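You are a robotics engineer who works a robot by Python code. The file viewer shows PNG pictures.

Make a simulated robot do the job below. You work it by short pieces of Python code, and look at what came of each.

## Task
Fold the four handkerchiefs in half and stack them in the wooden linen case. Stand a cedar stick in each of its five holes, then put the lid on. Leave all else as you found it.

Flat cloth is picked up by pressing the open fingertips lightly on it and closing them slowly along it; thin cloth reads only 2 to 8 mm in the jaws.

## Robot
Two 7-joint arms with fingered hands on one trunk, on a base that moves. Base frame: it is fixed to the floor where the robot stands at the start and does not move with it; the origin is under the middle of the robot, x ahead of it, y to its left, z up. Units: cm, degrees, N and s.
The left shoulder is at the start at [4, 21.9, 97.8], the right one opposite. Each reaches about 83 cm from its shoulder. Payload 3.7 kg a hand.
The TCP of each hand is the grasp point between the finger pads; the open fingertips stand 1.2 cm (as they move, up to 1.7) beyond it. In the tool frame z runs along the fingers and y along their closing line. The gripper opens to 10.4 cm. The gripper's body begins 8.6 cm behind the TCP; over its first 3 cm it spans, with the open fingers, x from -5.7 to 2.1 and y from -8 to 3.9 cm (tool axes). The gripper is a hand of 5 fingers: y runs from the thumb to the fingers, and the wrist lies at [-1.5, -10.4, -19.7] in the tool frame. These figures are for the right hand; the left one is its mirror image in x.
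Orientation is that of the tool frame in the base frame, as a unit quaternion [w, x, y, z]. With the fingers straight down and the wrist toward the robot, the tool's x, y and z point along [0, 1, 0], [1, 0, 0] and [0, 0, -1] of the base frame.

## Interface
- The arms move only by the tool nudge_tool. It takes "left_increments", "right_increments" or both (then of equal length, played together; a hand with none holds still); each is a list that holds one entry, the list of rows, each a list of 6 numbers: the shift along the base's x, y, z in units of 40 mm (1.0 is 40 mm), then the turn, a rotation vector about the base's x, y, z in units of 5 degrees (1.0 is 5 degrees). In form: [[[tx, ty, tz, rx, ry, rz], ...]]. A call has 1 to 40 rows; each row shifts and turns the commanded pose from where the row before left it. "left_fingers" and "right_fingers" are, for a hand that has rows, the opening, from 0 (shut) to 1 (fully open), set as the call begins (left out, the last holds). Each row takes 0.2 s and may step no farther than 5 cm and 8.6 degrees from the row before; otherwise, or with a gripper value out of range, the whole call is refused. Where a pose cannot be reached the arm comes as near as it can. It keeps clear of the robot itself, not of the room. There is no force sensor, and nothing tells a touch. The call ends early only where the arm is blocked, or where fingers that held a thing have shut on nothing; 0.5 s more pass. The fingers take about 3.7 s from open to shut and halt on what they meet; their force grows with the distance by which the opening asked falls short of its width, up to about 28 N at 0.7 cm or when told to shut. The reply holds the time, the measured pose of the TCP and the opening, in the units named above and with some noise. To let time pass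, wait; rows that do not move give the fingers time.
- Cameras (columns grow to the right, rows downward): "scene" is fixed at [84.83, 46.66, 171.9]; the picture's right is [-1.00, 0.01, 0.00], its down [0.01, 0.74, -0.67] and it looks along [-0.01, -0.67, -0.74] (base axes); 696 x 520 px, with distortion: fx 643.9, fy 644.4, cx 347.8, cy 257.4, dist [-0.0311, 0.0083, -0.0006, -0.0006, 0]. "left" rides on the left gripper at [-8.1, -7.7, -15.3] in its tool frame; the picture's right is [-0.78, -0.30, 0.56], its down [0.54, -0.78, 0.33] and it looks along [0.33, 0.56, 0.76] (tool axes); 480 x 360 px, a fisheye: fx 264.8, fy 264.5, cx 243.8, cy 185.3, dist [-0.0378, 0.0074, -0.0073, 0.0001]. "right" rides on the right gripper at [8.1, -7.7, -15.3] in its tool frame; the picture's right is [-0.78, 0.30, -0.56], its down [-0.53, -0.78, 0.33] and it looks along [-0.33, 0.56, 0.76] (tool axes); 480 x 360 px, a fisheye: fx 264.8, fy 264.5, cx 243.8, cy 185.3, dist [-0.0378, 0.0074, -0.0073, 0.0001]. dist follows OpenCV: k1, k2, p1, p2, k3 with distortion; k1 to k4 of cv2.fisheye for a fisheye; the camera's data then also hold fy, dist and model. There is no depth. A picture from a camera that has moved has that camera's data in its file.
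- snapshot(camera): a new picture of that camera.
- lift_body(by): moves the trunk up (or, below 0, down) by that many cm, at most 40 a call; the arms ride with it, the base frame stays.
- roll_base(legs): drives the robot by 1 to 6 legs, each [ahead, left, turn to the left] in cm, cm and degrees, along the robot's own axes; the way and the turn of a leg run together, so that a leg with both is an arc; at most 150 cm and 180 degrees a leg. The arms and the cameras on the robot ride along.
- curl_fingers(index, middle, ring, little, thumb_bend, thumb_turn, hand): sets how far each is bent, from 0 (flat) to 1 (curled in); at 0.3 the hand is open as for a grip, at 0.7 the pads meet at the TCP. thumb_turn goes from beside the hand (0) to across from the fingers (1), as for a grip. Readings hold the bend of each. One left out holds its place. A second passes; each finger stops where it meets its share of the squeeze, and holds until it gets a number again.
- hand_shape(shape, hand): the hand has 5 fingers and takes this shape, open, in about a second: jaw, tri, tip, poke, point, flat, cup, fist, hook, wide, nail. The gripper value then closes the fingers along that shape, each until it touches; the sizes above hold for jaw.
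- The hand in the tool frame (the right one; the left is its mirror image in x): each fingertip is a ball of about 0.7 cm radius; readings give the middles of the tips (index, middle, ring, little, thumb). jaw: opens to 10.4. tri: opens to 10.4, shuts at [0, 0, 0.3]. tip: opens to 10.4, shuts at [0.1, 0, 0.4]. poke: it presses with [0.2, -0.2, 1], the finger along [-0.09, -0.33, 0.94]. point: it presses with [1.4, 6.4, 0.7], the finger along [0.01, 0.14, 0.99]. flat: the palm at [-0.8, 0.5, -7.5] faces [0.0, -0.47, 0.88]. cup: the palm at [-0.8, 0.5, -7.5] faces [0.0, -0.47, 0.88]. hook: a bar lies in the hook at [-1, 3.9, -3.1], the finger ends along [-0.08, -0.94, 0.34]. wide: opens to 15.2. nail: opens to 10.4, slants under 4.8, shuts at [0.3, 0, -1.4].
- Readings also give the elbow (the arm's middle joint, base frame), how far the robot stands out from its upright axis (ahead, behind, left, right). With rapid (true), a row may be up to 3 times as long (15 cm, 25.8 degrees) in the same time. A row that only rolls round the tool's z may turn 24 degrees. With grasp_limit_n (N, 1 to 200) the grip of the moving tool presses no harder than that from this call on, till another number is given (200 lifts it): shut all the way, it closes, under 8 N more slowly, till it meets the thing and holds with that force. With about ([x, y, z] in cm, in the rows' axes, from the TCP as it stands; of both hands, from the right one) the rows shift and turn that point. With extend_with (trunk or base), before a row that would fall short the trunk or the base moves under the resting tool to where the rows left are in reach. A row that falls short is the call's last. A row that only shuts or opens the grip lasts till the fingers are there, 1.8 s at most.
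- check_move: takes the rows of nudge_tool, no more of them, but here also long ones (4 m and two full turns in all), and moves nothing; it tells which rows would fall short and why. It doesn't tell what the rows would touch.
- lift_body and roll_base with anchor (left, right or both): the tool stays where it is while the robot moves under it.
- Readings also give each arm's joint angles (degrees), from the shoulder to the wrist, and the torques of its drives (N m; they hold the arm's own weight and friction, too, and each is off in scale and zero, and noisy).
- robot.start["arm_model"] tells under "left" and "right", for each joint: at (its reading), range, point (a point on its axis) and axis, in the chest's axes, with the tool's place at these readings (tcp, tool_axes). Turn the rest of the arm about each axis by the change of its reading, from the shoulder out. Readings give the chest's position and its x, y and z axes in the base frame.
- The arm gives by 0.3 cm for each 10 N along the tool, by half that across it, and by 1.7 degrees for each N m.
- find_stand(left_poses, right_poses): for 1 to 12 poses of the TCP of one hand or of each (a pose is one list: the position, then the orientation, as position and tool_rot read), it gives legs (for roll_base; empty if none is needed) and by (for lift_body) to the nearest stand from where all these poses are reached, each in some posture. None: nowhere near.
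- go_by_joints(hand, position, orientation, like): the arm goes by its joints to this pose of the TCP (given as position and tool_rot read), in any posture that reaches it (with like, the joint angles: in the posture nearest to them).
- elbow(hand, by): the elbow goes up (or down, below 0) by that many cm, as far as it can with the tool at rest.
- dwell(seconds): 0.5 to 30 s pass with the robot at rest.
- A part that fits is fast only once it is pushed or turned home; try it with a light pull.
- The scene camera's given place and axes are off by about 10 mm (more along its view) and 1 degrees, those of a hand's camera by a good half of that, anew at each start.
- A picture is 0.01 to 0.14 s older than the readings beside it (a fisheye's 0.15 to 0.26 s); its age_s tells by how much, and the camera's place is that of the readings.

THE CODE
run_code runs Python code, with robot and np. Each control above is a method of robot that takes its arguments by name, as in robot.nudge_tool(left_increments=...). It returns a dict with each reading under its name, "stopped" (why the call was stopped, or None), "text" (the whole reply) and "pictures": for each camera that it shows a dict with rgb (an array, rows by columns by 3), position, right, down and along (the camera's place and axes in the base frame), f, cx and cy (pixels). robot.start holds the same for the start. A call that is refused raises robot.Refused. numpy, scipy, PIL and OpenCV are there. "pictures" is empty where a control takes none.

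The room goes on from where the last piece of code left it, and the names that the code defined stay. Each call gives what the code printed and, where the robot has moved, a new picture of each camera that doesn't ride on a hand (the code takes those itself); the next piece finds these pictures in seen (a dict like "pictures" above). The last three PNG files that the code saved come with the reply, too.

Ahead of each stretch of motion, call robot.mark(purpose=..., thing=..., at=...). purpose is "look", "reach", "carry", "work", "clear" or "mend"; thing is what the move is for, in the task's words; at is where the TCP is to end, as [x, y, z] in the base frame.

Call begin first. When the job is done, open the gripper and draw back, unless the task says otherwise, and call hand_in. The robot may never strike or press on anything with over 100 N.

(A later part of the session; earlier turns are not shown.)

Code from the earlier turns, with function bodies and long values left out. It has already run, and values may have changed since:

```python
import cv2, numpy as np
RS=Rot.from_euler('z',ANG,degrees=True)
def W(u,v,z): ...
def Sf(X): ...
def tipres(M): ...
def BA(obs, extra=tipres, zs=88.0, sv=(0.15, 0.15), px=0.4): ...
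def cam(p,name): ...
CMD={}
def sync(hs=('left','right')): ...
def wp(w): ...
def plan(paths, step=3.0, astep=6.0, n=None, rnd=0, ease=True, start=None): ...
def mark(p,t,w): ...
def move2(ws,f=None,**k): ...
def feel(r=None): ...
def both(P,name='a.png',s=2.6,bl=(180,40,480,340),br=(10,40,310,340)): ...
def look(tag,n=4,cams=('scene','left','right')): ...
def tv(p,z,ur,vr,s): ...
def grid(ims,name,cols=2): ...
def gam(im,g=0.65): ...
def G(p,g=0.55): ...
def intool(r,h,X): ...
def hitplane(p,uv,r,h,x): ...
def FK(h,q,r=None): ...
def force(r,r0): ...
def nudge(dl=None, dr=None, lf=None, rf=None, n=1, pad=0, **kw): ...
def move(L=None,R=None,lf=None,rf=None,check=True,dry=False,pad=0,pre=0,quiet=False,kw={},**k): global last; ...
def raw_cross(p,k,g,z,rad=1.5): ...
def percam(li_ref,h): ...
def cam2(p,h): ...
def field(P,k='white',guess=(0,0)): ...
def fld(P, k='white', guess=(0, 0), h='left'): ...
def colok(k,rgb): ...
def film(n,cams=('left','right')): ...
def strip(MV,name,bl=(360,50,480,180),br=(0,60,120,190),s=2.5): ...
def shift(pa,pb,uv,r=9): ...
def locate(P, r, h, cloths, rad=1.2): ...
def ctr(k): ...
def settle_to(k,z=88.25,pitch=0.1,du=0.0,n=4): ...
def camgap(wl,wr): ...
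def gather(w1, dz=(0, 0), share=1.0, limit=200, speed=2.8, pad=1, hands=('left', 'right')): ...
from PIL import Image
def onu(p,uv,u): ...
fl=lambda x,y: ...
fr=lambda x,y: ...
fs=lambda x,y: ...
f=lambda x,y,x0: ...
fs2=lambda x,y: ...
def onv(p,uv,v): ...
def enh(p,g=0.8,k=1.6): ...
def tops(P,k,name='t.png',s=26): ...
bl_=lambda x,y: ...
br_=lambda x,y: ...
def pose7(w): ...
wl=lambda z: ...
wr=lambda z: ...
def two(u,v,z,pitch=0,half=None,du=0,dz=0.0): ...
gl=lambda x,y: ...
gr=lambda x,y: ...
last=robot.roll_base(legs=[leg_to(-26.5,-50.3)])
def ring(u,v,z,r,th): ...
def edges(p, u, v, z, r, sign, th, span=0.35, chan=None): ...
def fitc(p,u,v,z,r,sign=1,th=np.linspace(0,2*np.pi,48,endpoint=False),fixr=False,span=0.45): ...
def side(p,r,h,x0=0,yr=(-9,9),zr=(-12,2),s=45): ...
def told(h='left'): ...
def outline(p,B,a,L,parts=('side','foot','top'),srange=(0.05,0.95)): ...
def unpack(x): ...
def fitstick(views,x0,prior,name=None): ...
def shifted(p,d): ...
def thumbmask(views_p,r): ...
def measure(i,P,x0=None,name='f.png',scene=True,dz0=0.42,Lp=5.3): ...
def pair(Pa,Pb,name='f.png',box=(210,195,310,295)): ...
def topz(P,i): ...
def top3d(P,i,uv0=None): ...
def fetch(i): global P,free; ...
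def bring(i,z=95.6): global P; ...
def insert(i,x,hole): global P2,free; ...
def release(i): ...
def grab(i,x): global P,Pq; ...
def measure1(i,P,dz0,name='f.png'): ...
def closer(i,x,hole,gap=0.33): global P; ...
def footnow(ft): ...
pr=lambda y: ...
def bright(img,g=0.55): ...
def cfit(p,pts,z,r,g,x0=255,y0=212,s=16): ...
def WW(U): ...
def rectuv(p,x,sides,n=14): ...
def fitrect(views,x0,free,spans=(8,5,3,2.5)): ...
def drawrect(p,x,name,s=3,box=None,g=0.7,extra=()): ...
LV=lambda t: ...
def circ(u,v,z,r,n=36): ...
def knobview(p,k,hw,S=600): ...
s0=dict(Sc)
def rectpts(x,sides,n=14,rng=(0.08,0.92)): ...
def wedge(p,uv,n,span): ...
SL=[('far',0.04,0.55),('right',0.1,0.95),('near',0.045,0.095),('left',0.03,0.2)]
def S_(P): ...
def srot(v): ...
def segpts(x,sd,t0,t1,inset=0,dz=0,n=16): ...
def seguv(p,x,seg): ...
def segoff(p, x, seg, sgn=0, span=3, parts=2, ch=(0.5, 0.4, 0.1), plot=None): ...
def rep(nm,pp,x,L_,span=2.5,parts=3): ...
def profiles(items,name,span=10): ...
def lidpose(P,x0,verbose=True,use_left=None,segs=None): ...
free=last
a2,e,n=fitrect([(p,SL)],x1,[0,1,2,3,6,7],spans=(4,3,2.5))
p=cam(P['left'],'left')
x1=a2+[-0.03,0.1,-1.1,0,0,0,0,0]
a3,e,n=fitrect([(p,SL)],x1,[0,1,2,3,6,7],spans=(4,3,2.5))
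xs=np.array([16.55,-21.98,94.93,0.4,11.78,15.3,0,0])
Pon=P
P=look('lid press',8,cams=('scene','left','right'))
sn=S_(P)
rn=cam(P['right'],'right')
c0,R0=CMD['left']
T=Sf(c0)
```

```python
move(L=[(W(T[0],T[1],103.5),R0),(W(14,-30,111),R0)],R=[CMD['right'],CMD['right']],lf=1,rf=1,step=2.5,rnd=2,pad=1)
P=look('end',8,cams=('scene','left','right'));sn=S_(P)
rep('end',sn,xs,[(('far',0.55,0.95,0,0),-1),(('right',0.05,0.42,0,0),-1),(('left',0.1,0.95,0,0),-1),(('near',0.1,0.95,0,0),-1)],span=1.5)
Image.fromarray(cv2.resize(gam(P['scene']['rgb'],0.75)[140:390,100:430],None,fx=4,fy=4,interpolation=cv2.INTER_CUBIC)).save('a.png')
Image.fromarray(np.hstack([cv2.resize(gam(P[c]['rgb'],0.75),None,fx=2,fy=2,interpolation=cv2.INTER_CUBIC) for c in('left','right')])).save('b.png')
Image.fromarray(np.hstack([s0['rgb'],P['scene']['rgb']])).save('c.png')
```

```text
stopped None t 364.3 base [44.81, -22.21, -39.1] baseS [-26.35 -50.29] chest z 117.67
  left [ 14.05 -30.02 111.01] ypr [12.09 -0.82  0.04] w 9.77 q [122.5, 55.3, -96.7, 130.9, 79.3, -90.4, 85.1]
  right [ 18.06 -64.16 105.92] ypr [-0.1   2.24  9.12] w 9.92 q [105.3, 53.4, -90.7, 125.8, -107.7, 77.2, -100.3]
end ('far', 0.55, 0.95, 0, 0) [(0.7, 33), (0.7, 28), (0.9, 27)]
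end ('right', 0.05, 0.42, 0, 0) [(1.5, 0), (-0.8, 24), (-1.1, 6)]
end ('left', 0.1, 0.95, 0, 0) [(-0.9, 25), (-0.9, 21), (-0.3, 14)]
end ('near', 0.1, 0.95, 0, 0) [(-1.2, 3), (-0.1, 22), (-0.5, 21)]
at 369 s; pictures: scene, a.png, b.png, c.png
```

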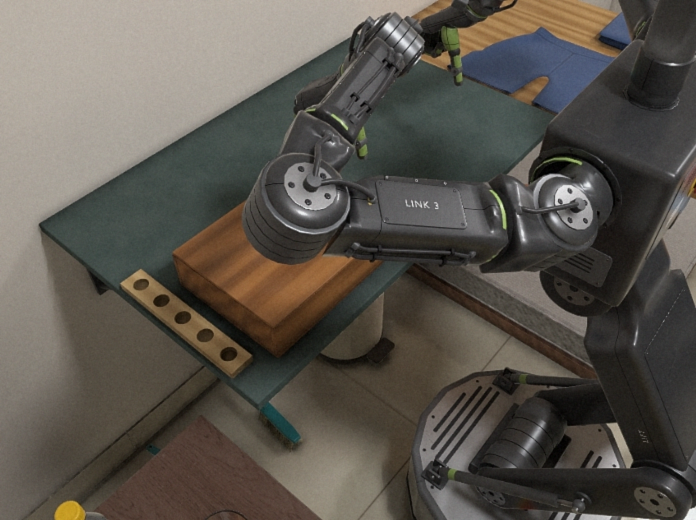

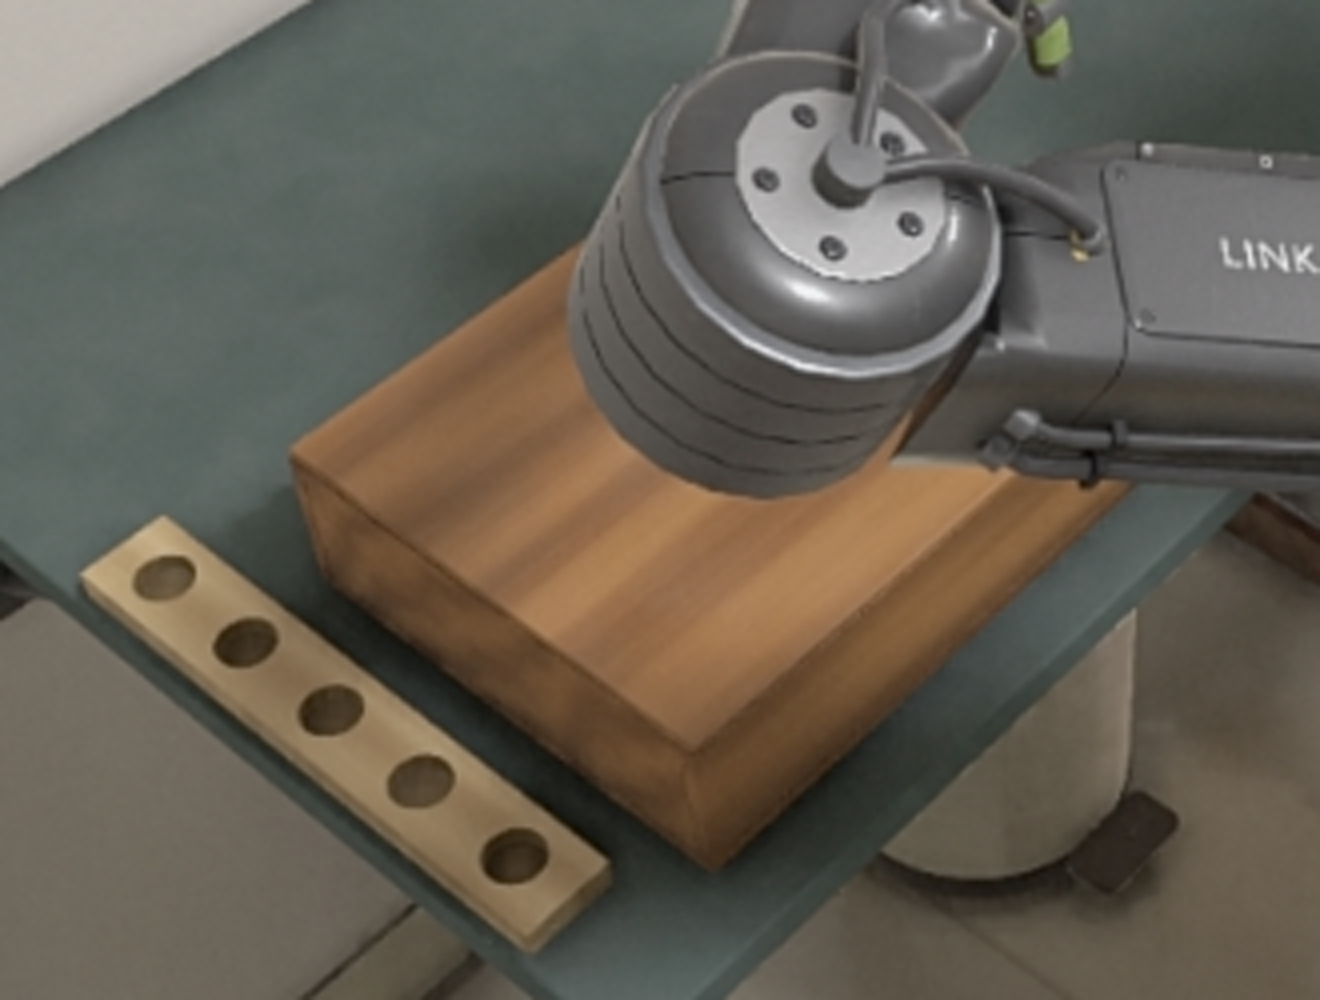

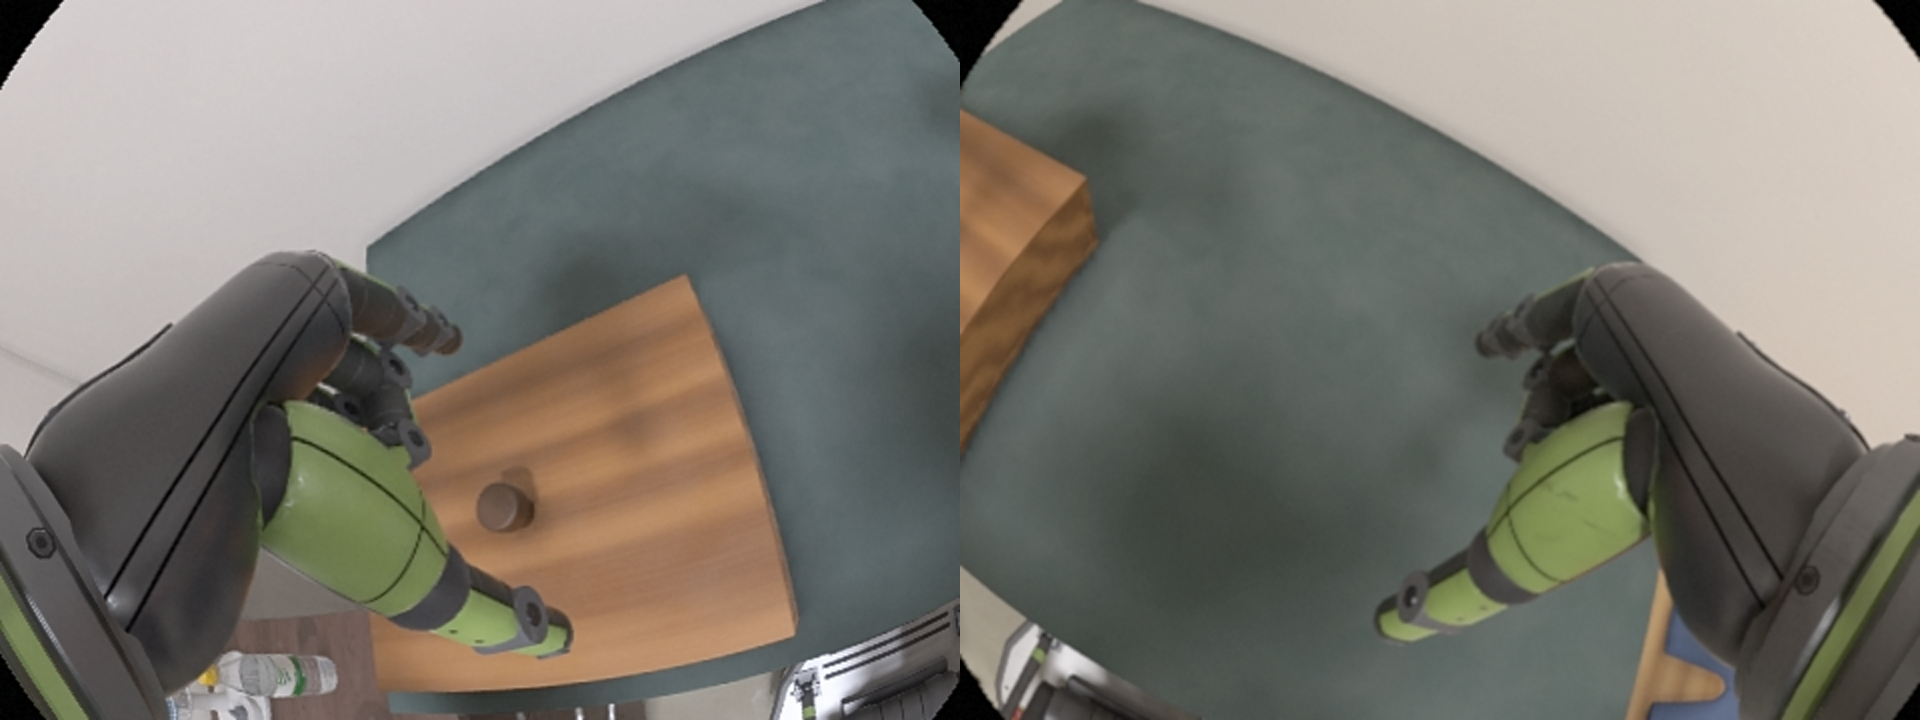

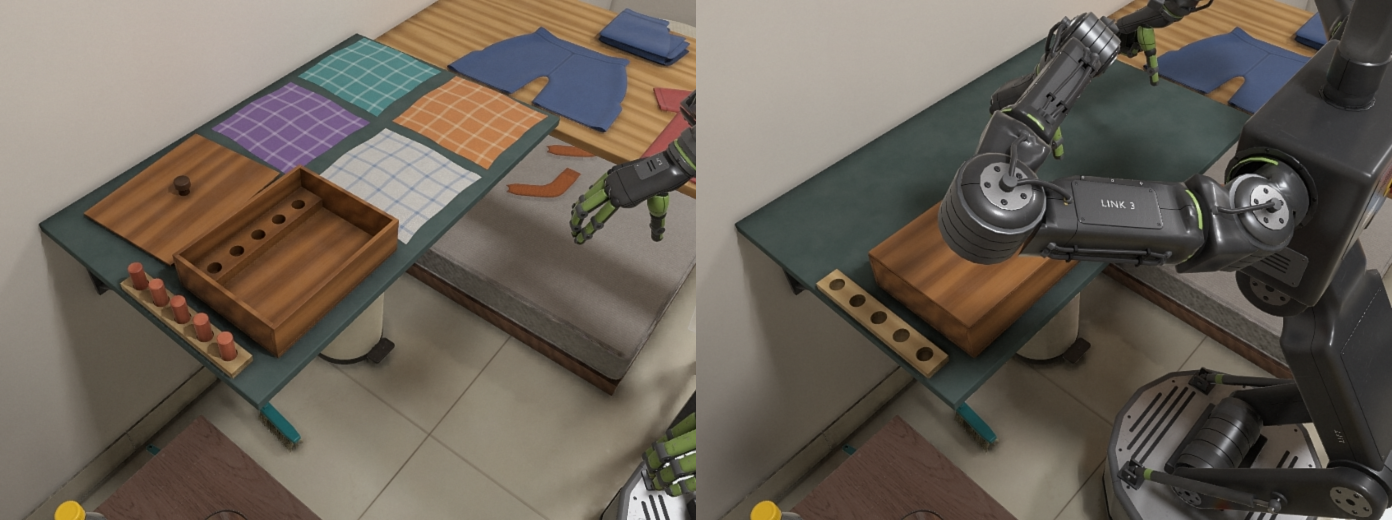

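Request:
hand_in()

```text
Handed in.
```

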